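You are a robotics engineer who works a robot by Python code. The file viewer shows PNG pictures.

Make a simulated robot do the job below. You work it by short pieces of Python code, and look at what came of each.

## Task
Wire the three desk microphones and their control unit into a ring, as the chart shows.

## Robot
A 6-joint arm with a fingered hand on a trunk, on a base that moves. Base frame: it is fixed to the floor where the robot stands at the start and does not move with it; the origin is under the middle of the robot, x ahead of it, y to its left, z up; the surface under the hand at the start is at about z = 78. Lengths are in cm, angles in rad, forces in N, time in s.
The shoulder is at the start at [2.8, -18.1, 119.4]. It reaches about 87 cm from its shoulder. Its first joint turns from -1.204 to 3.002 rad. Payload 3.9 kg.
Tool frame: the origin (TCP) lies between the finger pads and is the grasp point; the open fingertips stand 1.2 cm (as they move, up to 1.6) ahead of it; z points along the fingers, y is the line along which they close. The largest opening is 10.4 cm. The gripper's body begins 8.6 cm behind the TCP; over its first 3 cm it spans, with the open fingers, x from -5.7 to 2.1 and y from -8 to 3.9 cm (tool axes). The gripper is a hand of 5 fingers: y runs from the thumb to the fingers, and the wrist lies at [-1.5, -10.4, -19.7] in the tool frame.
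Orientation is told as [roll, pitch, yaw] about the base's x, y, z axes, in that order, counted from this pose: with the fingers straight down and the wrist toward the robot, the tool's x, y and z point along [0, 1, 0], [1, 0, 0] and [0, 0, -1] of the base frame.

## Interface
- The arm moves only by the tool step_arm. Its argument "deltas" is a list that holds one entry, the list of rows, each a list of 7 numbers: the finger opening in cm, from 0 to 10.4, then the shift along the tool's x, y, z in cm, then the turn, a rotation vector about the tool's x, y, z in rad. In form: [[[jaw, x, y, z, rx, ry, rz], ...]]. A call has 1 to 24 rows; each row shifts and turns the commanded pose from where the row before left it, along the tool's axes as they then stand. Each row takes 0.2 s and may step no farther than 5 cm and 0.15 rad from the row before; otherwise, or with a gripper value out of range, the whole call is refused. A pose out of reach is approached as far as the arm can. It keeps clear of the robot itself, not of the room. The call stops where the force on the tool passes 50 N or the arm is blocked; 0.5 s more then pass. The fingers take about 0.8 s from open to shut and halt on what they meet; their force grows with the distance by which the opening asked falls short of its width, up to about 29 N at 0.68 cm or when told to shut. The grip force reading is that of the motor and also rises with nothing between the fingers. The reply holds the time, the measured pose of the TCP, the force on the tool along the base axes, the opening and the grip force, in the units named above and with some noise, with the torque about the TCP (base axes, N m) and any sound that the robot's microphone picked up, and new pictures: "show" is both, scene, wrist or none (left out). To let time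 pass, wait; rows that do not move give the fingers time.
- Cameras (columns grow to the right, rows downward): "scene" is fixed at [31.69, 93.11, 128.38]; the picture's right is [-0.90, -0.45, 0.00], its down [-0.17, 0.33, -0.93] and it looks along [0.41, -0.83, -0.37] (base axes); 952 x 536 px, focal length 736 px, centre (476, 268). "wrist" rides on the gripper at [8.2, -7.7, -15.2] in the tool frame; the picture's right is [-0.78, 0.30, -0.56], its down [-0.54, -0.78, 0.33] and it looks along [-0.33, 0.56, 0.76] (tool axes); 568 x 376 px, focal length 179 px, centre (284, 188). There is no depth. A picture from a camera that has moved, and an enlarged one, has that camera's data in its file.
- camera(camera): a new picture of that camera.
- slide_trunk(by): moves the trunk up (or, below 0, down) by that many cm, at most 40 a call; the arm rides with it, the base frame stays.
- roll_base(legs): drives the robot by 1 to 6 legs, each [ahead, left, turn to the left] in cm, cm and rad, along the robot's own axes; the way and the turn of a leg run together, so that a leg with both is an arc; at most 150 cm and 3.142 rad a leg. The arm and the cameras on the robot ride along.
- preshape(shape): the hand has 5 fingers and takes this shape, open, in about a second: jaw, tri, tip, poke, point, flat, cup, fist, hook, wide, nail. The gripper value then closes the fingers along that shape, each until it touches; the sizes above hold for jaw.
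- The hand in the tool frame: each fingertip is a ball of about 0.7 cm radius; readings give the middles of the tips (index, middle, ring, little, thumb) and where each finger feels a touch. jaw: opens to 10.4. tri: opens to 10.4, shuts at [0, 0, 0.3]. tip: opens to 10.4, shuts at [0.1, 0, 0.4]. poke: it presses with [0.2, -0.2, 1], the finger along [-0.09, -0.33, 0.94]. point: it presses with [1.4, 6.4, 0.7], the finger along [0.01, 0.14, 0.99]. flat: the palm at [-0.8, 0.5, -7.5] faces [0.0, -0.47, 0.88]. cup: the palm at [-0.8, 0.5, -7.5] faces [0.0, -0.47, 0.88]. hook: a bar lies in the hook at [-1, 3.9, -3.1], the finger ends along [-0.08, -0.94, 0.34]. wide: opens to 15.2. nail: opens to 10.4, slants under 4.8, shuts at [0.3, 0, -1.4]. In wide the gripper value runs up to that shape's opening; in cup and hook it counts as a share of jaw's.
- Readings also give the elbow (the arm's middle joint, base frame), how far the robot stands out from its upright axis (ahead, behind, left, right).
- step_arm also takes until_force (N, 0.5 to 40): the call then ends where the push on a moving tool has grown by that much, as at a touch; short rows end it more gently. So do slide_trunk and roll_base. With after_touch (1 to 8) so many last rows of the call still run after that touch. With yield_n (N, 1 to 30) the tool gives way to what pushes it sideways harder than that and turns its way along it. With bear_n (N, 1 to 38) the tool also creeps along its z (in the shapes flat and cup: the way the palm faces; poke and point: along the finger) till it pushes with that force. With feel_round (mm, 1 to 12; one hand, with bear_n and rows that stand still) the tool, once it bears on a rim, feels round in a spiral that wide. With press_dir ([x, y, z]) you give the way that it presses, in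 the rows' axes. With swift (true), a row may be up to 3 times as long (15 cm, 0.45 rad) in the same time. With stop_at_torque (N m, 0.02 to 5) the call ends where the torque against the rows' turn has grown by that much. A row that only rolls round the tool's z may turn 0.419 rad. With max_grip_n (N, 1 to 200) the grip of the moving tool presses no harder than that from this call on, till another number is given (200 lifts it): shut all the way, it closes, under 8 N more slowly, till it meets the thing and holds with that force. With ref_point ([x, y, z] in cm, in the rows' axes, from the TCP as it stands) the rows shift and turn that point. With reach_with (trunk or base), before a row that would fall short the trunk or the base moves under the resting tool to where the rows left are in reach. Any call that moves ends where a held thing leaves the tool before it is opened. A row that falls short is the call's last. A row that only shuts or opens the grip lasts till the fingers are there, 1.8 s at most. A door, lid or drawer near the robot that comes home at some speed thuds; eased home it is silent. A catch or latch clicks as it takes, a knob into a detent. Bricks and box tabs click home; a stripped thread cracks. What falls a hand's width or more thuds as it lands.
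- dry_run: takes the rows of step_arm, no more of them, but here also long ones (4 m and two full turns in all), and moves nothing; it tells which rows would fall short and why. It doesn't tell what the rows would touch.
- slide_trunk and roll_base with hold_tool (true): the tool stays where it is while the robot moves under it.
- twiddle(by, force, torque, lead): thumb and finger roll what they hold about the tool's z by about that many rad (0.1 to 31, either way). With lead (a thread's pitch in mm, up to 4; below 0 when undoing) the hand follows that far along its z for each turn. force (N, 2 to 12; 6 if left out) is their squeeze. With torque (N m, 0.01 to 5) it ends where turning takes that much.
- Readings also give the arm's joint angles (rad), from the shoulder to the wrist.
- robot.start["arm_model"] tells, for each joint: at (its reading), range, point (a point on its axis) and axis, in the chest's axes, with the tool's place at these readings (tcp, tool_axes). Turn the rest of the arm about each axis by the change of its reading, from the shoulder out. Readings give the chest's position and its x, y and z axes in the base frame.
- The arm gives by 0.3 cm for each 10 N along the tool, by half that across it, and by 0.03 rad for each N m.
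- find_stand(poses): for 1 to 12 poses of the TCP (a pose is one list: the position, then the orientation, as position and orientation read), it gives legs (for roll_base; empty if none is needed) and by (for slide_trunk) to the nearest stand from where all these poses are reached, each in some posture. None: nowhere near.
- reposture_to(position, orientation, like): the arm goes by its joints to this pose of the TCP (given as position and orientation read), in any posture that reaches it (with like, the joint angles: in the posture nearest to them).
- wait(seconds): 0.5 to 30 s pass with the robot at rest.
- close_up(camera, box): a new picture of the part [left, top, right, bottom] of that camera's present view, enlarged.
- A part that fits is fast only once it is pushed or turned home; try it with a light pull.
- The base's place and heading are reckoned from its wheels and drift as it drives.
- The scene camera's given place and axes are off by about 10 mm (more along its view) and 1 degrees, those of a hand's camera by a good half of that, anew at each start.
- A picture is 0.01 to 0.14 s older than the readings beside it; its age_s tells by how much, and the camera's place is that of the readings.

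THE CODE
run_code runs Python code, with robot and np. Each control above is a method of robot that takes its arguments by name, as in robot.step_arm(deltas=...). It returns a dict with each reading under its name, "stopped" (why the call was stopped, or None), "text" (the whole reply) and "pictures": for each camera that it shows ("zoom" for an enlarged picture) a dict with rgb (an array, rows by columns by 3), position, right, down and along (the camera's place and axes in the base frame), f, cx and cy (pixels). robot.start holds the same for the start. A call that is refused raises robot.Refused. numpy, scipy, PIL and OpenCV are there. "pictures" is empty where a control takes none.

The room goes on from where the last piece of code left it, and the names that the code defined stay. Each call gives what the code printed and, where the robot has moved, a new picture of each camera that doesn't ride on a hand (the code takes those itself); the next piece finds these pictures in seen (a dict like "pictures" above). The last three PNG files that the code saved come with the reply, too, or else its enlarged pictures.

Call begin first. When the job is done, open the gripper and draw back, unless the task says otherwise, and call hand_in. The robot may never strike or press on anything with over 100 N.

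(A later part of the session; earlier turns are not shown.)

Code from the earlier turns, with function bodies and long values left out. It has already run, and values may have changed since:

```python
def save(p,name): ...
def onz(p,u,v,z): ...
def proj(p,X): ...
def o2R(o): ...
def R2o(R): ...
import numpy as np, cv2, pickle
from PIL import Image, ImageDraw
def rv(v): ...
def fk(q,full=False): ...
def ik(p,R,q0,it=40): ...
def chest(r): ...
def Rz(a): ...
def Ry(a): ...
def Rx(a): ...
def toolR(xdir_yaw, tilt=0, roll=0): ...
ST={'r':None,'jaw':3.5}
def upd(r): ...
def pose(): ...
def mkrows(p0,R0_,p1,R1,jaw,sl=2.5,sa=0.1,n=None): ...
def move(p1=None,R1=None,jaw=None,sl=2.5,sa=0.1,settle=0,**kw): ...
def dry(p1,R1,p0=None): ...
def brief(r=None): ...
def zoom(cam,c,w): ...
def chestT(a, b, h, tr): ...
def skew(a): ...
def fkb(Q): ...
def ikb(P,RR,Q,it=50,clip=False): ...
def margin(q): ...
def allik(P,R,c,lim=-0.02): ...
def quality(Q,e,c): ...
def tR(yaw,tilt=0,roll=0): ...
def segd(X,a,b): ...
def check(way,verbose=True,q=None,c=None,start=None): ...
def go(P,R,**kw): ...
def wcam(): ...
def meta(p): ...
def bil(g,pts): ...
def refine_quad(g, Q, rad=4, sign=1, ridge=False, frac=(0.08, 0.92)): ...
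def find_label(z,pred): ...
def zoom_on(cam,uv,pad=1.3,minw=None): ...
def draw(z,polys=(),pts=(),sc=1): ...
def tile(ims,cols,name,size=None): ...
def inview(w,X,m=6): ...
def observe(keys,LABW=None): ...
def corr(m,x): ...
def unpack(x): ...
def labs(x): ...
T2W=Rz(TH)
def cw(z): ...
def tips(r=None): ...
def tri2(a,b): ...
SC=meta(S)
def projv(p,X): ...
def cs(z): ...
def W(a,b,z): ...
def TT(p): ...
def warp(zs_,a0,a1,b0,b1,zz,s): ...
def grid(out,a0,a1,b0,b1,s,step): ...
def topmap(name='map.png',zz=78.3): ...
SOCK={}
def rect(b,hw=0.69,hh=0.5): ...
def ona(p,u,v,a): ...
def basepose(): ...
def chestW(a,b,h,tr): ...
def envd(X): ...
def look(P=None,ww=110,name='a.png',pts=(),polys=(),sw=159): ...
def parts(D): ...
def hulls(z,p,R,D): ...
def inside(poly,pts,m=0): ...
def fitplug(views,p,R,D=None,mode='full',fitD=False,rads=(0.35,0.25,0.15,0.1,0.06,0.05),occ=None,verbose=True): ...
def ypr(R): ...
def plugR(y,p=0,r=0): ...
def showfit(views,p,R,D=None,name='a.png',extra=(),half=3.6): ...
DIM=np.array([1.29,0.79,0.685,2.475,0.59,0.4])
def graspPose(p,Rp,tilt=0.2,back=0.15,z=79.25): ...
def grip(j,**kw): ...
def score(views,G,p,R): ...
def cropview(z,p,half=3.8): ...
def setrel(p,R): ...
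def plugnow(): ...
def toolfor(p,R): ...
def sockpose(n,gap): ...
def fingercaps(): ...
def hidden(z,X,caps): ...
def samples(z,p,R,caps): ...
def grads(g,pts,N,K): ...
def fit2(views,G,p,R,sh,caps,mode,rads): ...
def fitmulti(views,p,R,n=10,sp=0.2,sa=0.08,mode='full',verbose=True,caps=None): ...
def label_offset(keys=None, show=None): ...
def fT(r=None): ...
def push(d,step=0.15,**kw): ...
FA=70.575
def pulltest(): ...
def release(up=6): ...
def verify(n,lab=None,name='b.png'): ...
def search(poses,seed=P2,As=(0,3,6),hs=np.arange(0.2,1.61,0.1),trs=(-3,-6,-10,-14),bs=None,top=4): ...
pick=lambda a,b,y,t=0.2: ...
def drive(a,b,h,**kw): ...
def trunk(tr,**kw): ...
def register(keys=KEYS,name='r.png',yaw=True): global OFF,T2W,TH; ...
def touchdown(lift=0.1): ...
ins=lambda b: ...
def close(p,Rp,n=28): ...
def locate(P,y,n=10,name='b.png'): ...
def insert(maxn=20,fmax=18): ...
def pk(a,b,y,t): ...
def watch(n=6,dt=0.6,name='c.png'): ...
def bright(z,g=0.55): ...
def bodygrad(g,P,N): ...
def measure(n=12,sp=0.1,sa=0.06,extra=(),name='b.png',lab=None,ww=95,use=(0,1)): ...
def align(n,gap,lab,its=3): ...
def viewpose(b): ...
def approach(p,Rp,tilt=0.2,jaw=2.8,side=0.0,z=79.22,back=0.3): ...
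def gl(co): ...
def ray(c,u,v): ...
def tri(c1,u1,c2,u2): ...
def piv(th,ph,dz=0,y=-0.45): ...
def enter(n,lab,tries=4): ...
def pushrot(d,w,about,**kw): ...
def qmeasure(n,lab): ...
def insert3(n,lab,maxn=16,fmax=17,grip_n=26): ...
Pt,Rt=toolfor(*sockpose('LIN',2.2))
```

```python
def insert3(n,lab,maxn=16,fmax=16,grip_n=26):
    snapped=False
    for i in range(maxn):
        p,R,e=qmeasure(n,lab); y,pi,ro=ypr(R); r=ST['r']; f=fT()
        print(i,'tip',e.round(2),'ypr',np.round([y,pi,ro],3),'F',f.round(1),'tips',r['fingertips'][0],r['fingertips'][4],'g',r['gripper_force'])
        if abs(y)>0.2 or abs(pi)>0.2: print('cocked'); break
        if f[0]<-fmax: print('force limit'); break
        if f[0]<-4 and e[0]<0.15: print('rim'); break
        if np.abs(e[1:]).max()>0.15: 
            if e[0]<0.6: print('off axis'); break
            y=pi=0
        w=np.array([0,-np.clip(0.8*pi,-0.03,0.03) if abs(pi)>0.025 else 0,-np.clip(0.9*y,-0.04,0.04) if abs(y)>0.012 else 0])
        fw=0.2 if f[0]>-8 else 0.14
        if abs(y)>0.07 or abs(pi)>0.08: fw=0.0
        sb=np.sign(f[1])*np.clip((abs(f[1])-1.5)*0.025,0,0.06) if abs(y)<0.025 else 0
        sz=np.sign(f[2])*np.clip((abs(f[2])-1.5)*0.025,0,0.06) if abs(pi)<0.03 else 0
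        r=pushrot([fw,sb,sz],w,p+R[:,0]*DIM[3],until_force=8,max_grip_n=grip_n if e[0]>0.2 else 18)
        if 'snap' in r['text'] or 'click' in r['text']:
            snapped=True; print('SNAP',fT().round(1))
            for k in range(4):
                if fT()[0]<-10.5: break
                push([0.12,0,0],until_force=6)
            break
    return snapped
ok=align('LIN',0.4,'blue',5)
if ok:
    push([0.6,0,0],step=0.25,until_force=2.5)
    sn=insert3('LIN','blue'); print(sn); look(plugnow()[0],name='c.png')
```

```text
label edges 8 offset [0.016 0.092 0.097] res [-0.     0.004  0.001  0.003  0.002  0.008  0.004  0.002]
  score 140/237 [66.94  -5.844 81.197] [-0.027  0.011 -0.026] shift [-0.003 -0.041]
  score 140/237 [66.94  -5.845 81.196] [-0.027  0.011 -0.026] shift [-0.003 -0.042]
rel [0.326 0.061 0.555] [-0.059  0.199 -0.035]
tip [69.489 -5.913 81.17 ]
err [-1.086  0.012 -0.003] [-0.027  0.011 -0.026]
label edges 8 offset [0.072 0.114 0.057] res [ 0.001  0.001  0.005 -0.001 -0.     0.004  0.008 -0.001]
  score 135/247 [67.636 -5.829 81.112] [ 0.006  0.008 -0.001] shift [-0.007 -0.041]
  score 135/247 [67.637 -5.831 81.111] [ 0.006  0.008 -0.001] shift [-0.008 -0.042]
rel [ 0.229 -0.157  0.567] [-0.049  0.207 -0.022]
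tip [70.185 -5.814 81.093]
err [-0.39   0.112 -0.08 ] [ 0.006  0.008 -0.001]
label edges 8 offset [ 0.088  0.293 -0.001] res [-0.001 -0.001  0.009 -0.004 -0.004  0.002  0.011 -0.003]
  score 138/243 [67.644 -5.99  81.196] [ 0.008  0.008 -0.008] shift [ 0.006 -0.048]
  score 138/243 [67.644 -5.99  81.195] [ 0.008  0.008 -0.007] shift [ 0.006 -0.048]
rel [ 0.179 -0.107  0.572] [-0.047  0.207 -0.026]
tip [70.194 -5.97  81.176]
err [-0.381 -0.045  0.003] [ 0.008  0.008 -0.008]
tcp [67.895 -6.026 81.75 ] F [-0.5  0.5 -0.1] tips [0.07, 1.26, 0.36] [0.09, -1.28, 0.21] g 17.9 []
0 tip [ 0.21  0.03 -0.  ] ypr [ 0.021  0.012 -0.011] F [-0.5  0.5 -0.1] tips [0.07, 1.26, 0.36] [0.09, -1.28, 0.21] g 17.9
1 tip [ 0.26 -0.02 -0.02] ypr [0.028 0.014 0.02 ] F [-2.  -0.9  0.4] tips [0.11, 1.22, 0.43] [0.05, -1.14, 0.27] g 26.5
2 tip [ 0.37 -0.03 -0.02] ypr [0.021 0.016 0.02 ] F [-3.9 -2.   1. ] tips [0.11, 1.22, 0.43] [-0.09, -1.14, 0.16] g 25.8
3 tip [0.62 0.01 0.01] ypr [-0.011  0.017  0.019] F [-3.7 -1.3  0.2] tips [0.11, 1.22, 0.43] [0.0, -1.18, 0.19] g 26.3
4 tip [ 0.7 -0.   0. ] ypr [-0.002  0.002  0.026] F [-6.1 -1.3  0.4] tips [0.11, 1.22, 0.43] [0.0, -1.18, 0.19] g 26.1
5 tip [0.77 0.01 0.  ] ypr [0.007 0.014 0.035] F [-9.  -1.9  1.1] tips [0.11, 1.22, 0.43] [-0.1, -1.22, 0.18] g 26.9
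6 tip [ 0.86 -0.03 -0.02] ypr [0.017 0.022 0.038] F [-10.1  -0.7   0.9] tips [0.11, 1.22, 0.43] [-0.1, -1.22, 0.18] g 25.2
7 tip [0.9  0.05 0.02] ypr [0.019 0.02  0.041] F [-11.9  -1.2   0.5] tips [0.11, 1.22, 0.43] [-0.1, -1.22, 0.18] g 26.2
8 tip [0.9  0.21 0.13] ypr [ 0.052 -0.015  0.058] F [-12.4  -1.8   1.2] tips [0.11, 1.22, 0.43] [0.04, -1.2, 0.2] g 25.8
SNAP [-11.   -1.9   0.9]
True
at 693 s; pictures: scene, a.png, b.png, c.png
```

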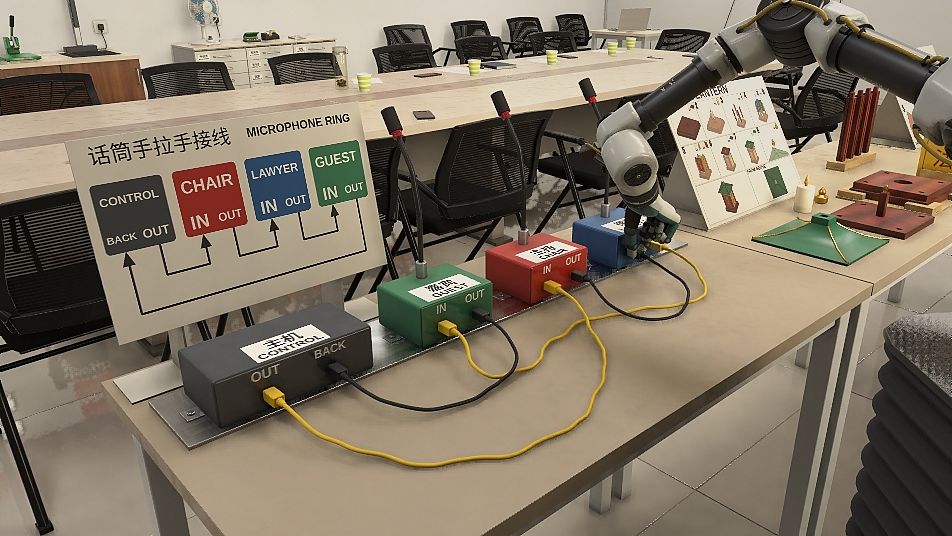

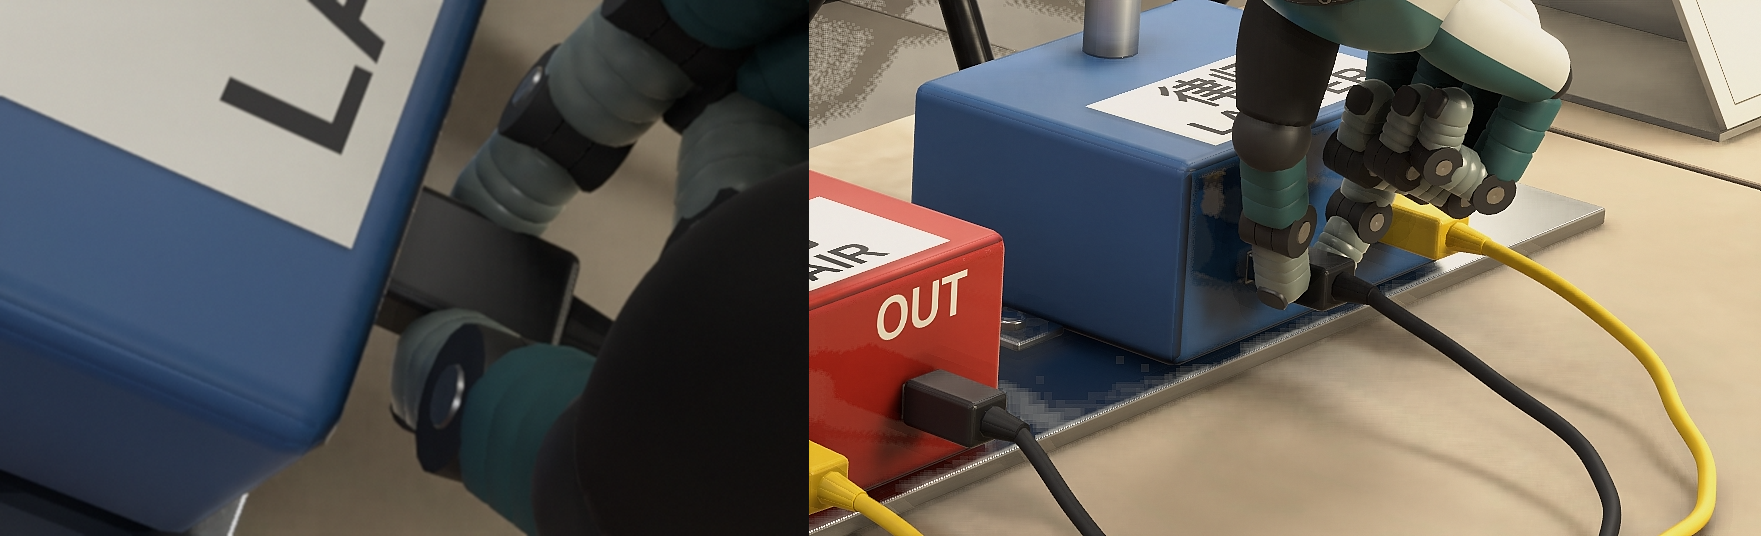

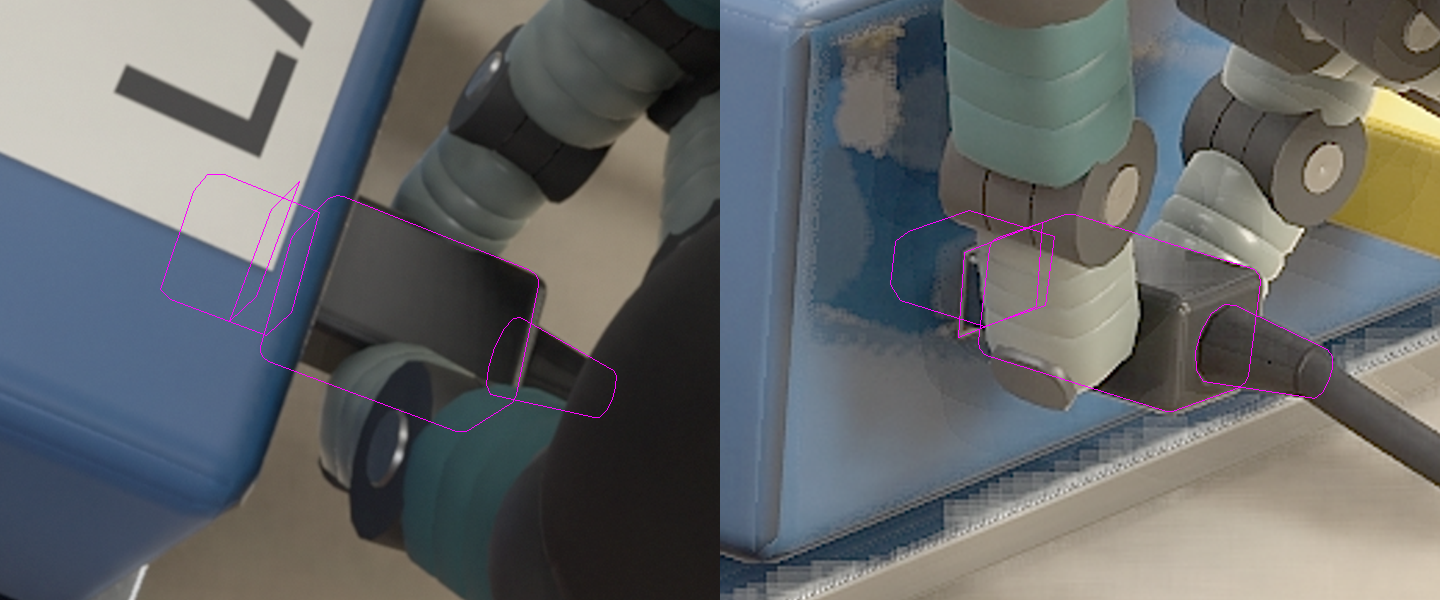

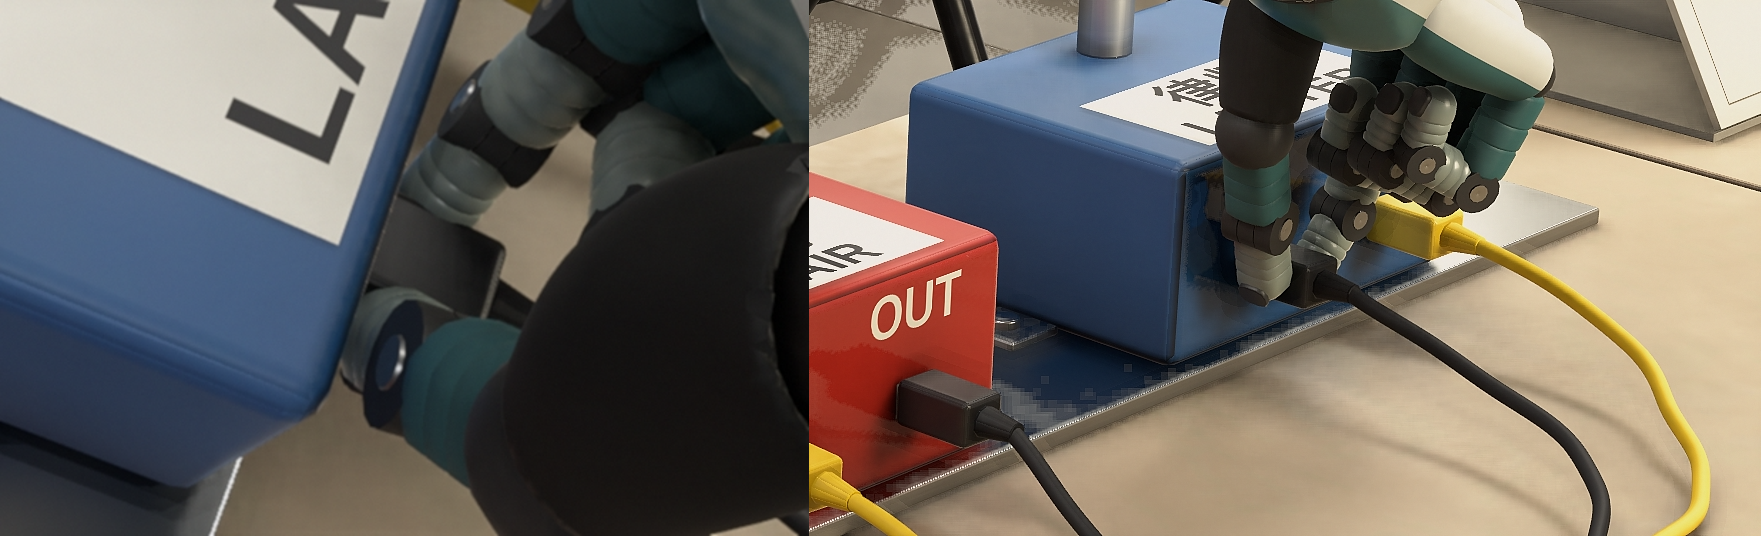

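```python
setrel(*sockpose('LIN',-1.185)); pulltest(); release(); print(TT(pose()[0]))
for P_,y_ in [((61,-4,87.5),-0.1),((62,-4,87.5),-0.2),((63,-4,88),-0.2)]:
    if check([(W(*P_),tR(y_,0.2))],False): move(W(*P_),tR(y_,0.2),settle=3); break
p,R=sockpose('LIN',-1.185); zw,zs=look(p,ww=95); lo=label_offset(['blue'])
zw,zs=bright(zw,0.8),bright(zs)
if lo is not None: zw['position']=zw['position']+T2W@lo
pp,RR=fitmulti([zw,zs],p,R,6,0.1,0.04); print('gap',FA-TT(pp+RR[:,0]*DIM[0])[0]); showfit([shifted(zw,ST['sh']),zs],pp,RR,name='b.png'); topmap()
```

```text
rel [0.021 0.116 0.602] [ 0.049  0.196 -0.001]
tcp [69.033 -5.805 81.76 ] F [-3.1 -0.8 -1.6] tips [0.11, 1.22, 0.43] [0.13, -1.23, 0.18] g 26.0 []
tcp [68.984 -5.792 81.72 ] F [-0.2 -1.2 -0.9] tips [0.11, 1.22, 0.43] [0.16, -1.16, 0.24] g 25.8 []
tcp [68.862 -5.808 81.69 ] F [ 2.  -1.1 -0.8] tips [0.11, 1.22, 0.43] [0.16, -1.16, 0.24] g 26.2 []
tcp [68.914 -5.83  81.72 ] F [-0.4  0.3 -2.1] tips [0.11, 1.22, 0.43] [0.16, -1.19, 0.23] g 26.0 []
[67.673 -5.845 87.9  ]
label edges 8 offset [ 0.064  0.055 -0.007] res [-0.003  0.005 -0.001 -0.002 -0.002  0.008  0.003 -0.004]
  score 115/218 [69.28  -5.852 81.203] [-0.052  0.028  0.009] shift [-0.012 -0.032]
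  score 115/218 [69.28  -5.85  81.204] [-0.052  0.028  0.009] shift [-0.013 -0.031]
gap 0.00732402644084118
at 702 s; pictures: scene, a.png, b.png, map.png
```

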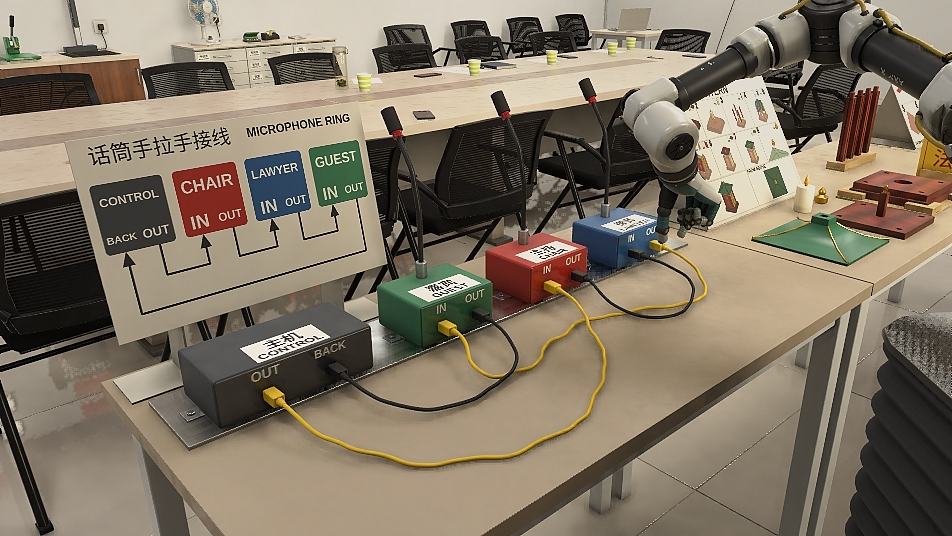

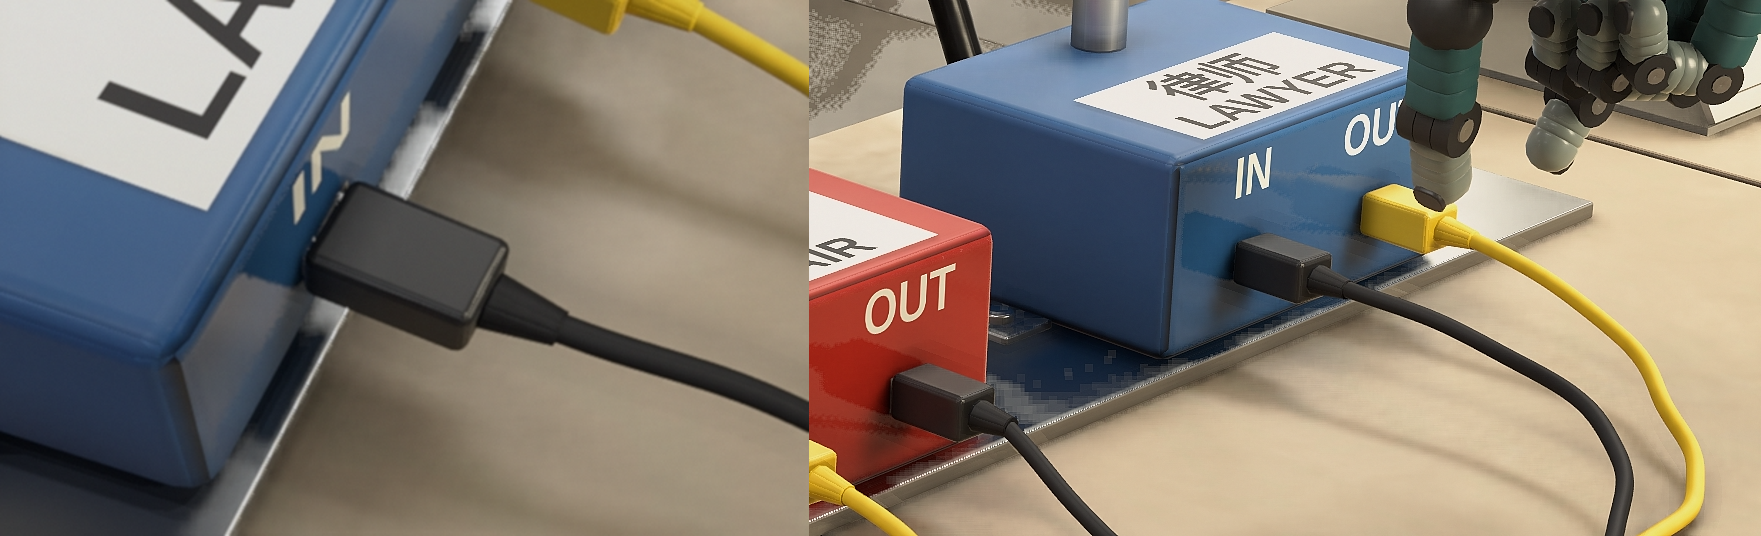

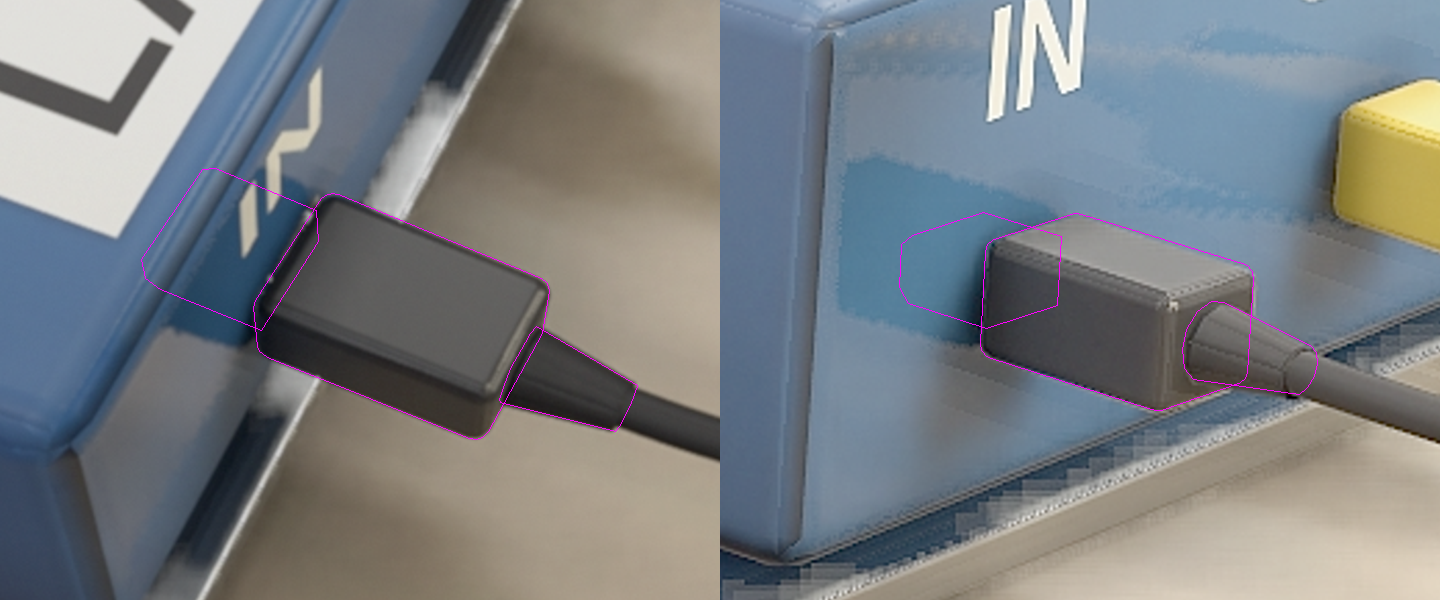

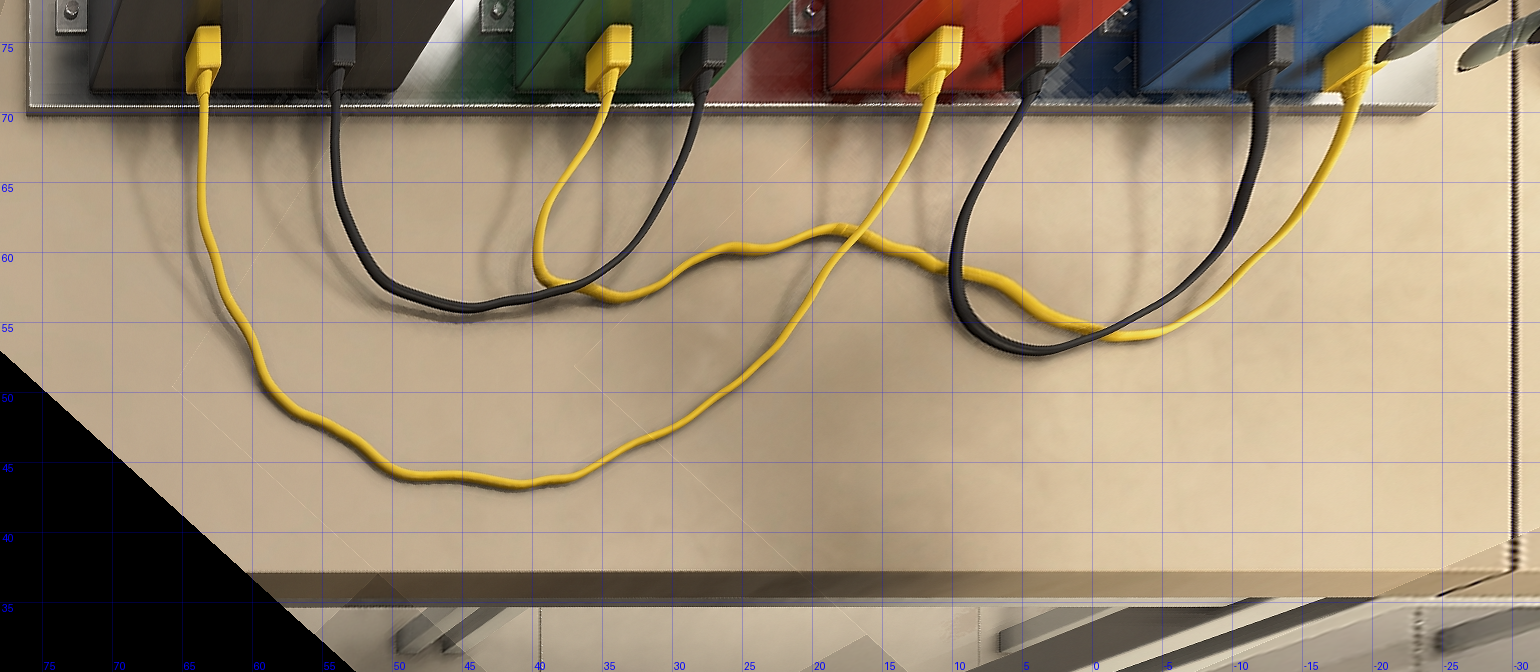

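```python
for P_,y_ in [((56,0,93),-0.45),((57,2,92),-0.5),((58,0,91),-0.4)]:
    if check([(W(*P_),tR(y_,0.2))],False): move(W(*P_),tR(y_,0.2)); break
grip(8.0); trunk(4); upd(robot.wait(seconds=3)); print(TT(pose()[0]),basepose())
ims=[]
for n_,c_ in [('KOUT','y'),('BACK','k'),('GIN','y'),('GOUT','k'),('CIN','y'),('COUT','k'),('LIN','k'),('LOUT','y')]:
    ST['col']=c_; p,R=sockpose(n_,-1.26); z0=cs(zoom('scene',proj(cs(SC),p),159)); zs=bright(z0) if c_=='k' else z0
    u=np.array(proj(z0,p)); ims.append(Image.fromarray(z0['rgb']).crop((int(u[0]-170),int(u[1]-170),int(u[0]+170),int(u[1]+110))))
    # slide along the socket axis only: the scene view gives the depth
    pp,RR=fitmulti([zs],p,R,6,0.06,0.03,mode='flat',caps=[],verbose=False)
    o,dd=ray(zs,*proj(zs,pp+RR[:,0]*DIM[0])); ot,dt=TT(o),T2W.T@dd; s=(SOCK[n_][1]-ot[1])/dt[1]; q=ot+s*dt
    print(n_,'gap %.2f'%(FA-q[0]),'dz %.2f'%(q[2]-SOCK[n_][2]),'yaw %.2f'%ypr(RR)[0])
tile(ims,4,'b.png',(440,362))
Image.fromarray(zoom('scene',(225,222),380)['rgb']).save('c.png')
```

```text
[ 56.181  -0.055 104.26 ] (np.float64(1.507941847837832), np.float64(6.834362033808439), np.float64(0.8322512766729142), 4.0)
KOUT gap 0.10 dz 0.01 yaw 0.03
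BACK gap -0.04 dz -0.01 yaw -0.02
GIN gap -0.02 dz -0.02 yaw -0.01
GOUT gap 0.00 dz -0.00 yaw -0.06
CIN gap 0.05 dz -0.03 yaw -0.07
COUT gap -0.00 dz 0.02 yaw 0.01
LIN gap -0.05 dz 0.02 yaw -0.03
LOUT gap 0.03 dz -0.00 yaw -0.05
at 709 s; pictures: scene, b.png, c.png
```

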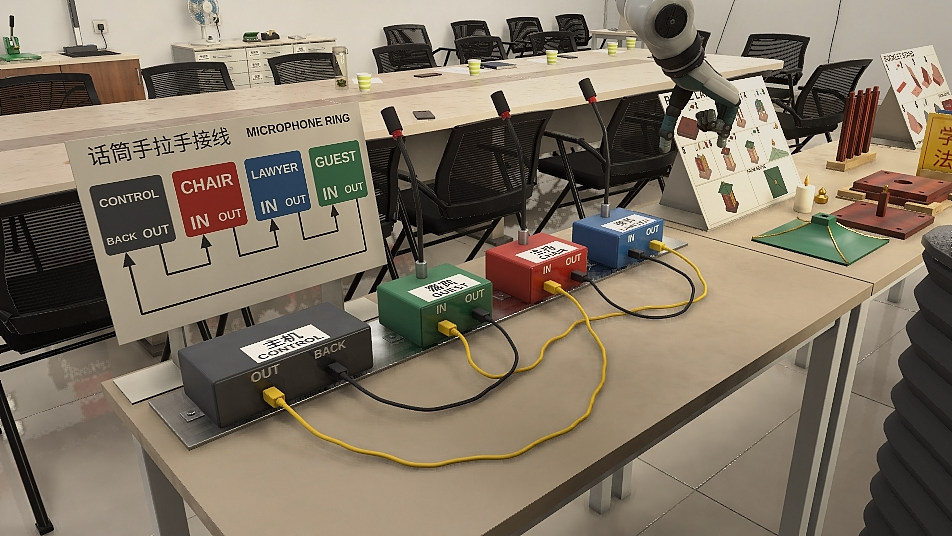

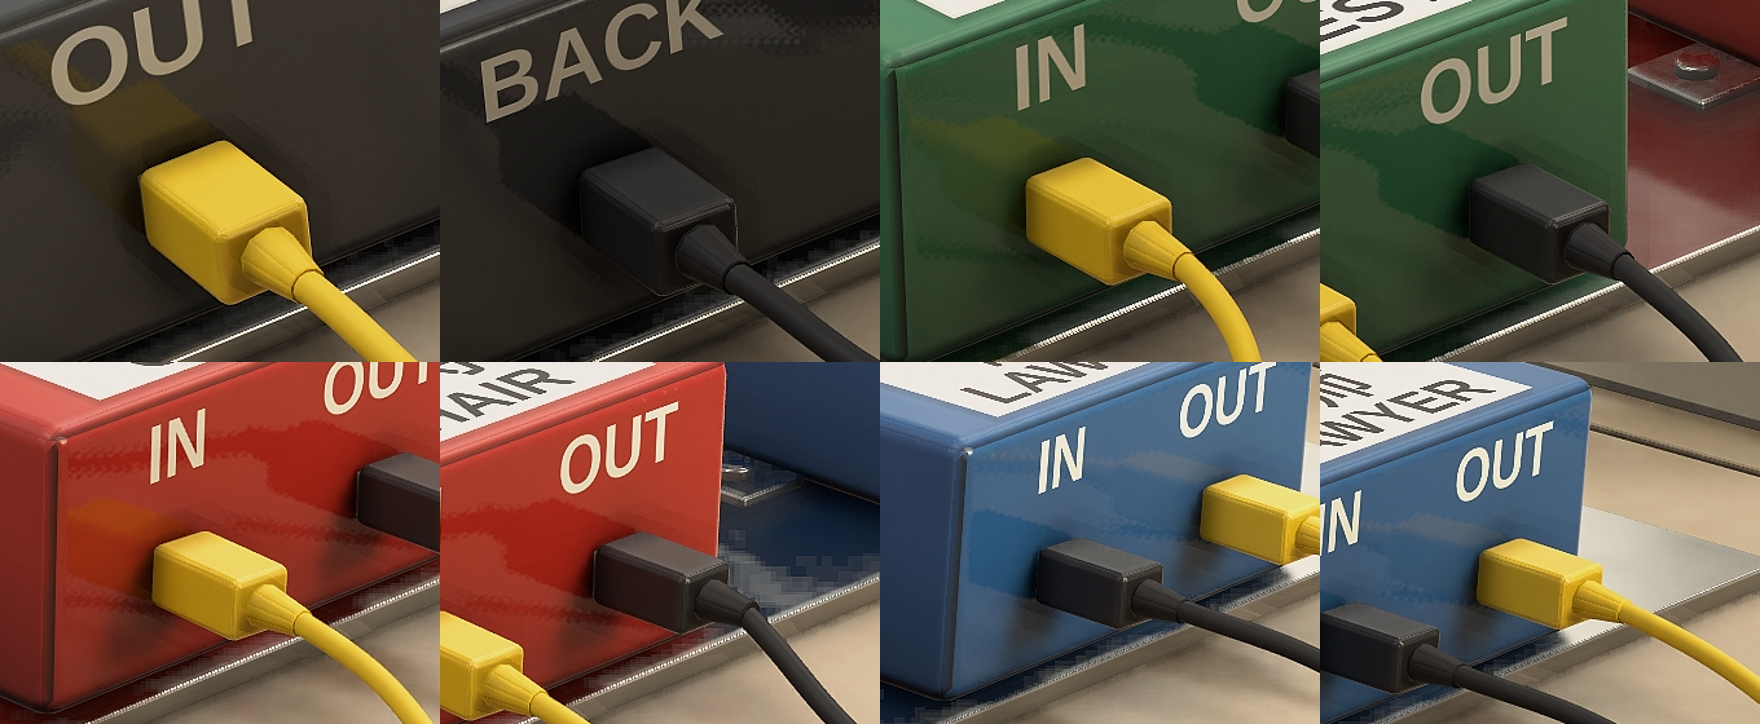

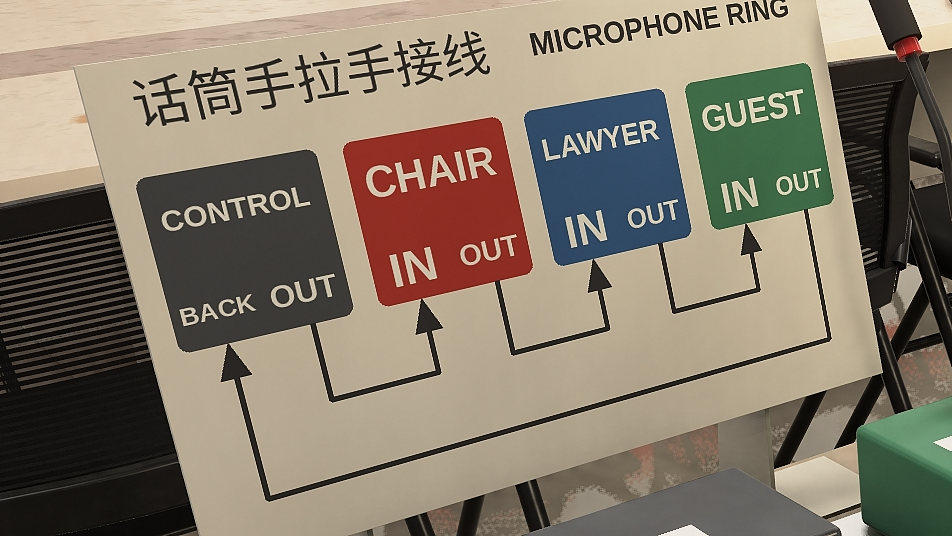

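```python
grip(3.0); print(basepose())
r=drive(1.5,35,0.95); r=drive(1.8,63.4,1.02); P,R=pose(); print(TT(P),r and r.get('stopped'))
print(check([(W(58,66,100),tR(-0.2,0.2))]))
```

```text
(np.float64(1.507941847837832), np.float64(6.834362033808439), np.float64(0.8322512766729142), 4.0)
base [ 1.3  35.15  0.95  4.  ] tcp [ 56.51   34.969 104.33 ]
base [ 1.48 63.29  1.03  4.  ] tcp [ 56.971  67.467 104.33 ]
[ 56.971  67.467 104.33 ] None
quality 0.29 margin 0.29 {'table': 24.7, 'units': 21.6, 'mic': 35.4} [-0.6   2.25  1.67 -1.26  1.49 -0.05]
True
at 717 s; pictures: scene
```

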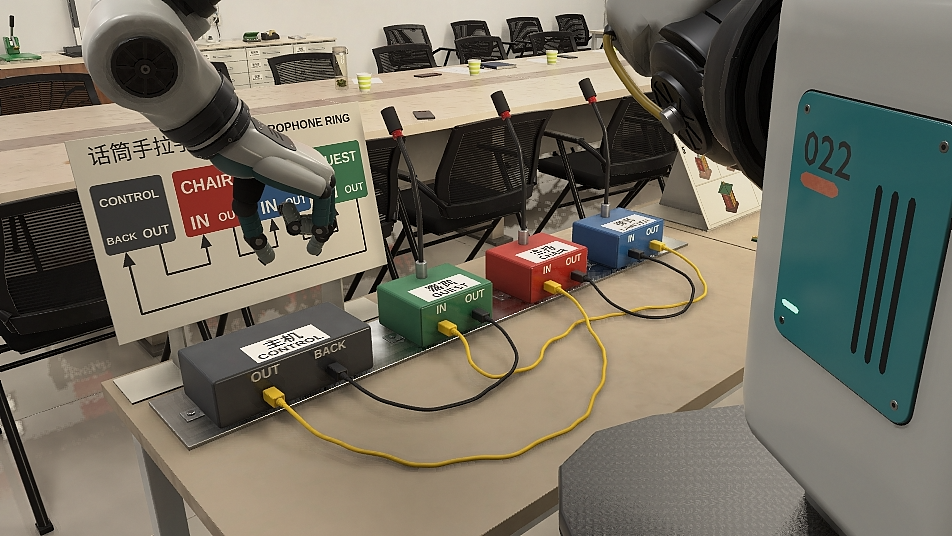

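```python
trunk(-6); go(W(61,66,88),tR(-0.05,0.2),settle=3); register(['ctrl']); register(['ctrl'])
ST['col']='y'; verify('KOUT','ctrl')
```

```text
register ['ctrl'] shift [ 0.272 -0.194  0.012] yaw 0.0027 rms 0.003
register ['ctrl'] shift [-0.001  0.001  0.01 ] yaw 0.0001 rms 0.002
label edges 8 offset [-0.014  0.024  0.022] res [-0.     0.003  0.001 -0.001 -0.001  0.006  0.004 -0.001]
  score 154/223 [69.252 65.419 81.137] [ 0.033 -0.015  0.016] shift [ 0.008 -0.001]
  score 153/222 [69.255 65.418 81.135] [ 0.033 -0.015  0.016] shift [ 0.006 -0.002]
gap 0.034093718001813045
at 721 s; pictures: scene, r.png, a.png, b.png
```

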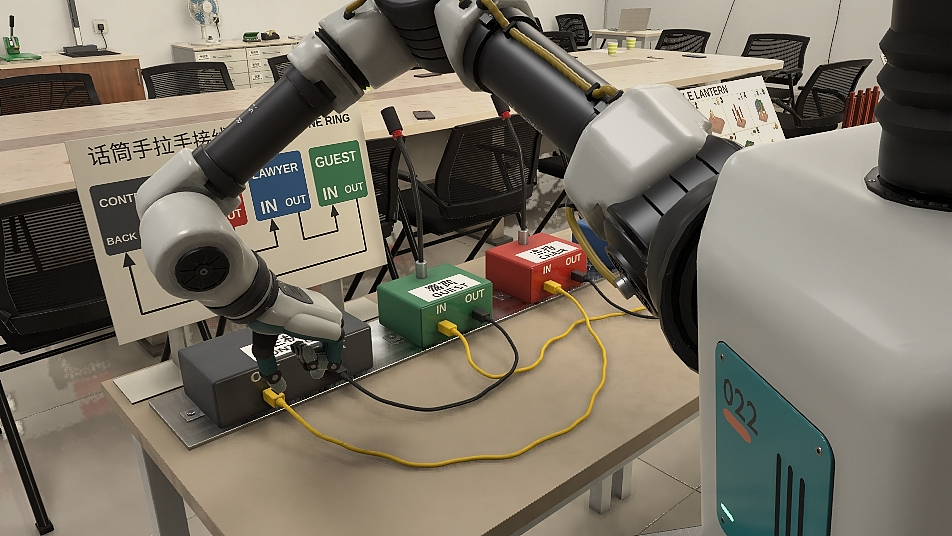

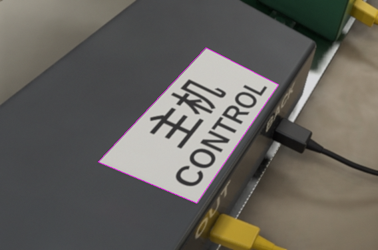

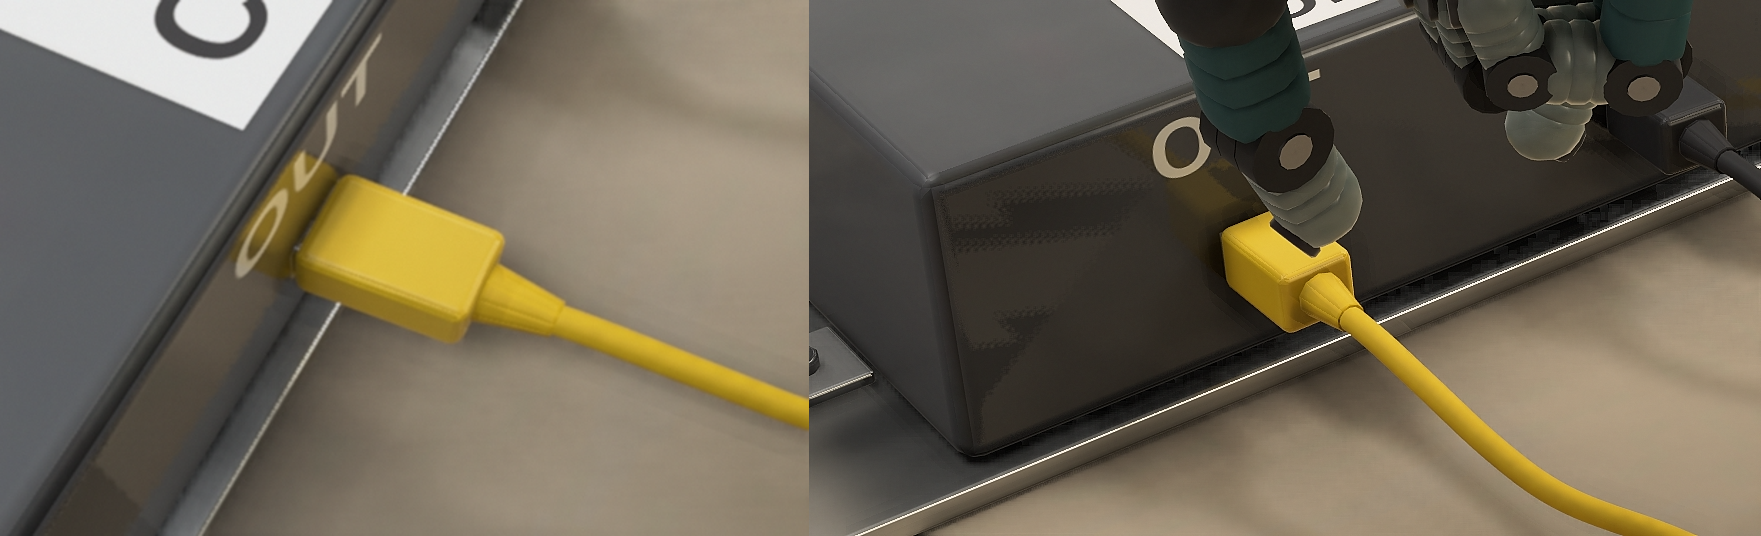

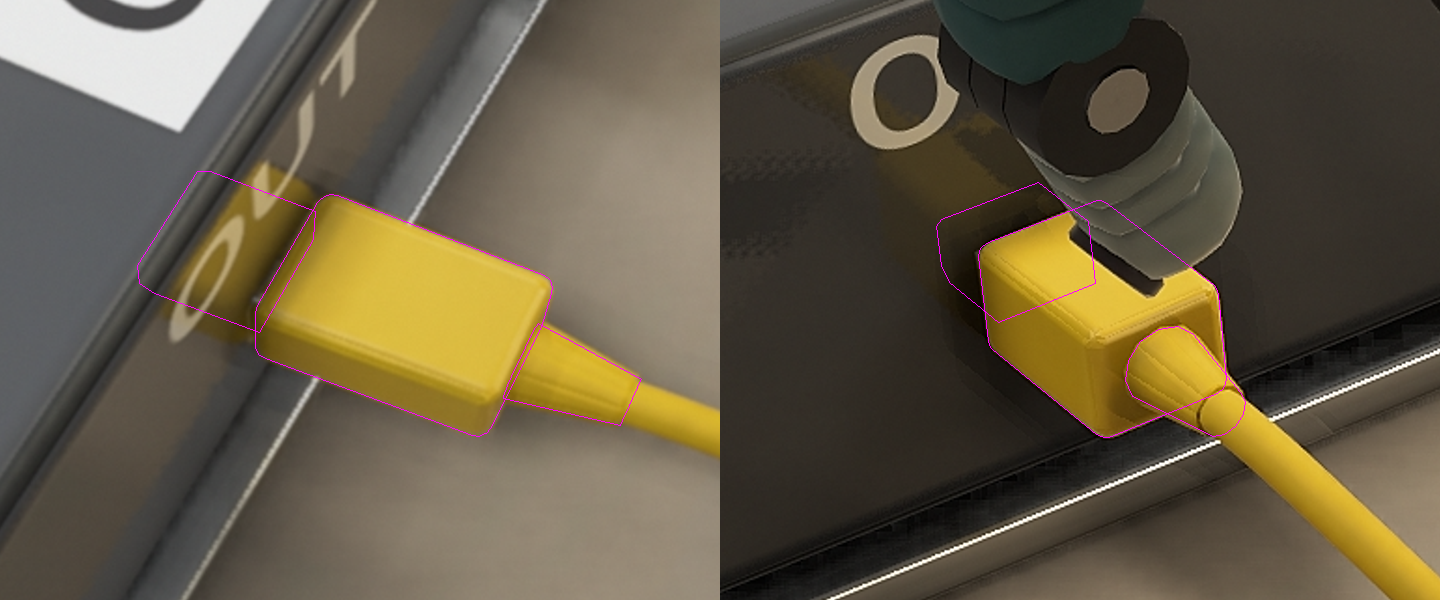

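```python
go(W(57,67,93),tR(-0.35,0.2)); grip(8.0); trunk(4)
drive(-12,35,0.95); drive(-14,8,0.85); upd(robot.wait(seconds=2)); print(TT(pose()[0]),fT()); topmap()
```

```text
base [-11.8   35.22   0.94   4.  ] tcp [ 43.811  34.199 103.04 ]
base [-14.11   7.53   0.86   4.  ] tcp [ 41.381   1.809 103.04 ]
[ 41.539   1.816 102.86 ] [-0.12   0.114 -0.04 ]
at 733 s; pictures: scene, map.png
```

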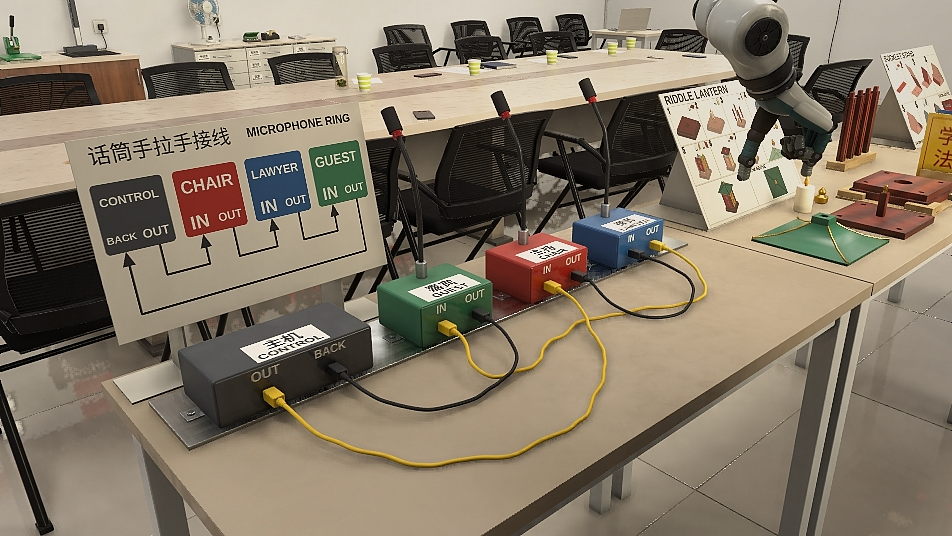

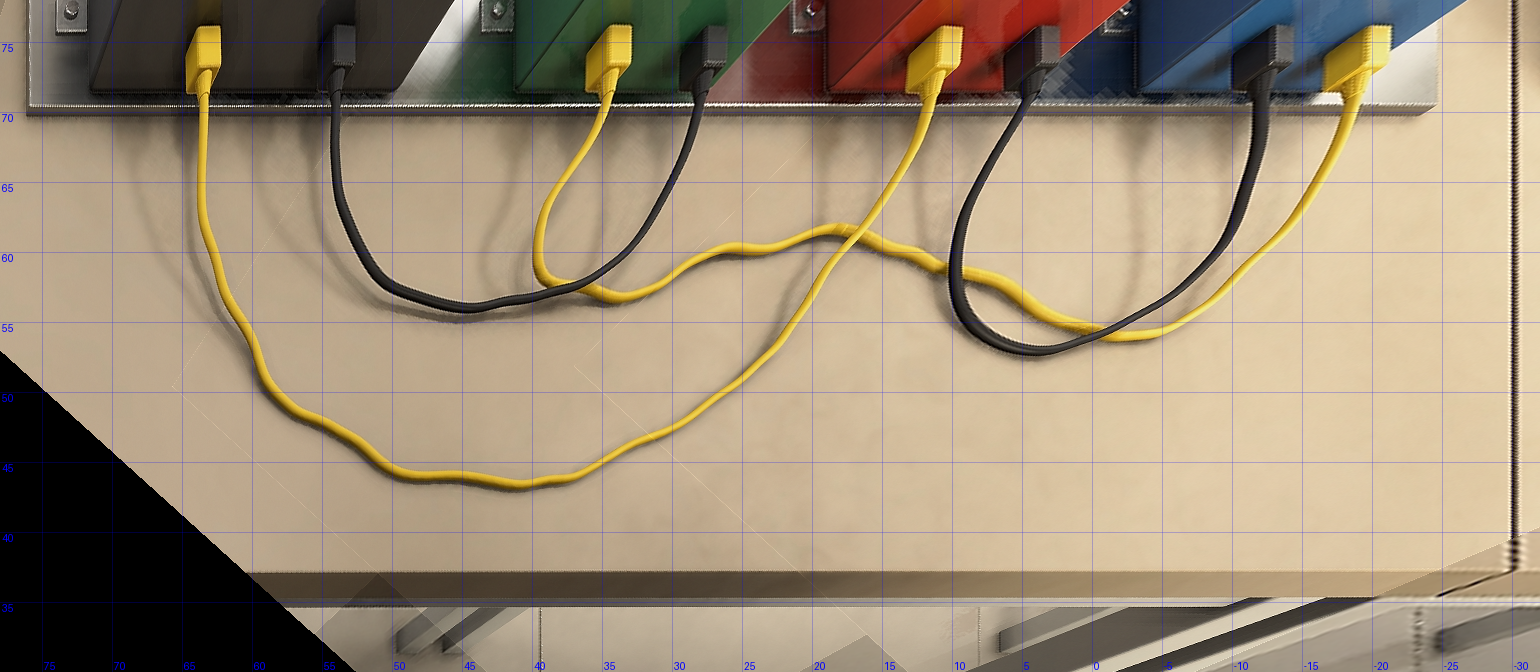

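Request:
hand_in()

```text
Handed in.
```

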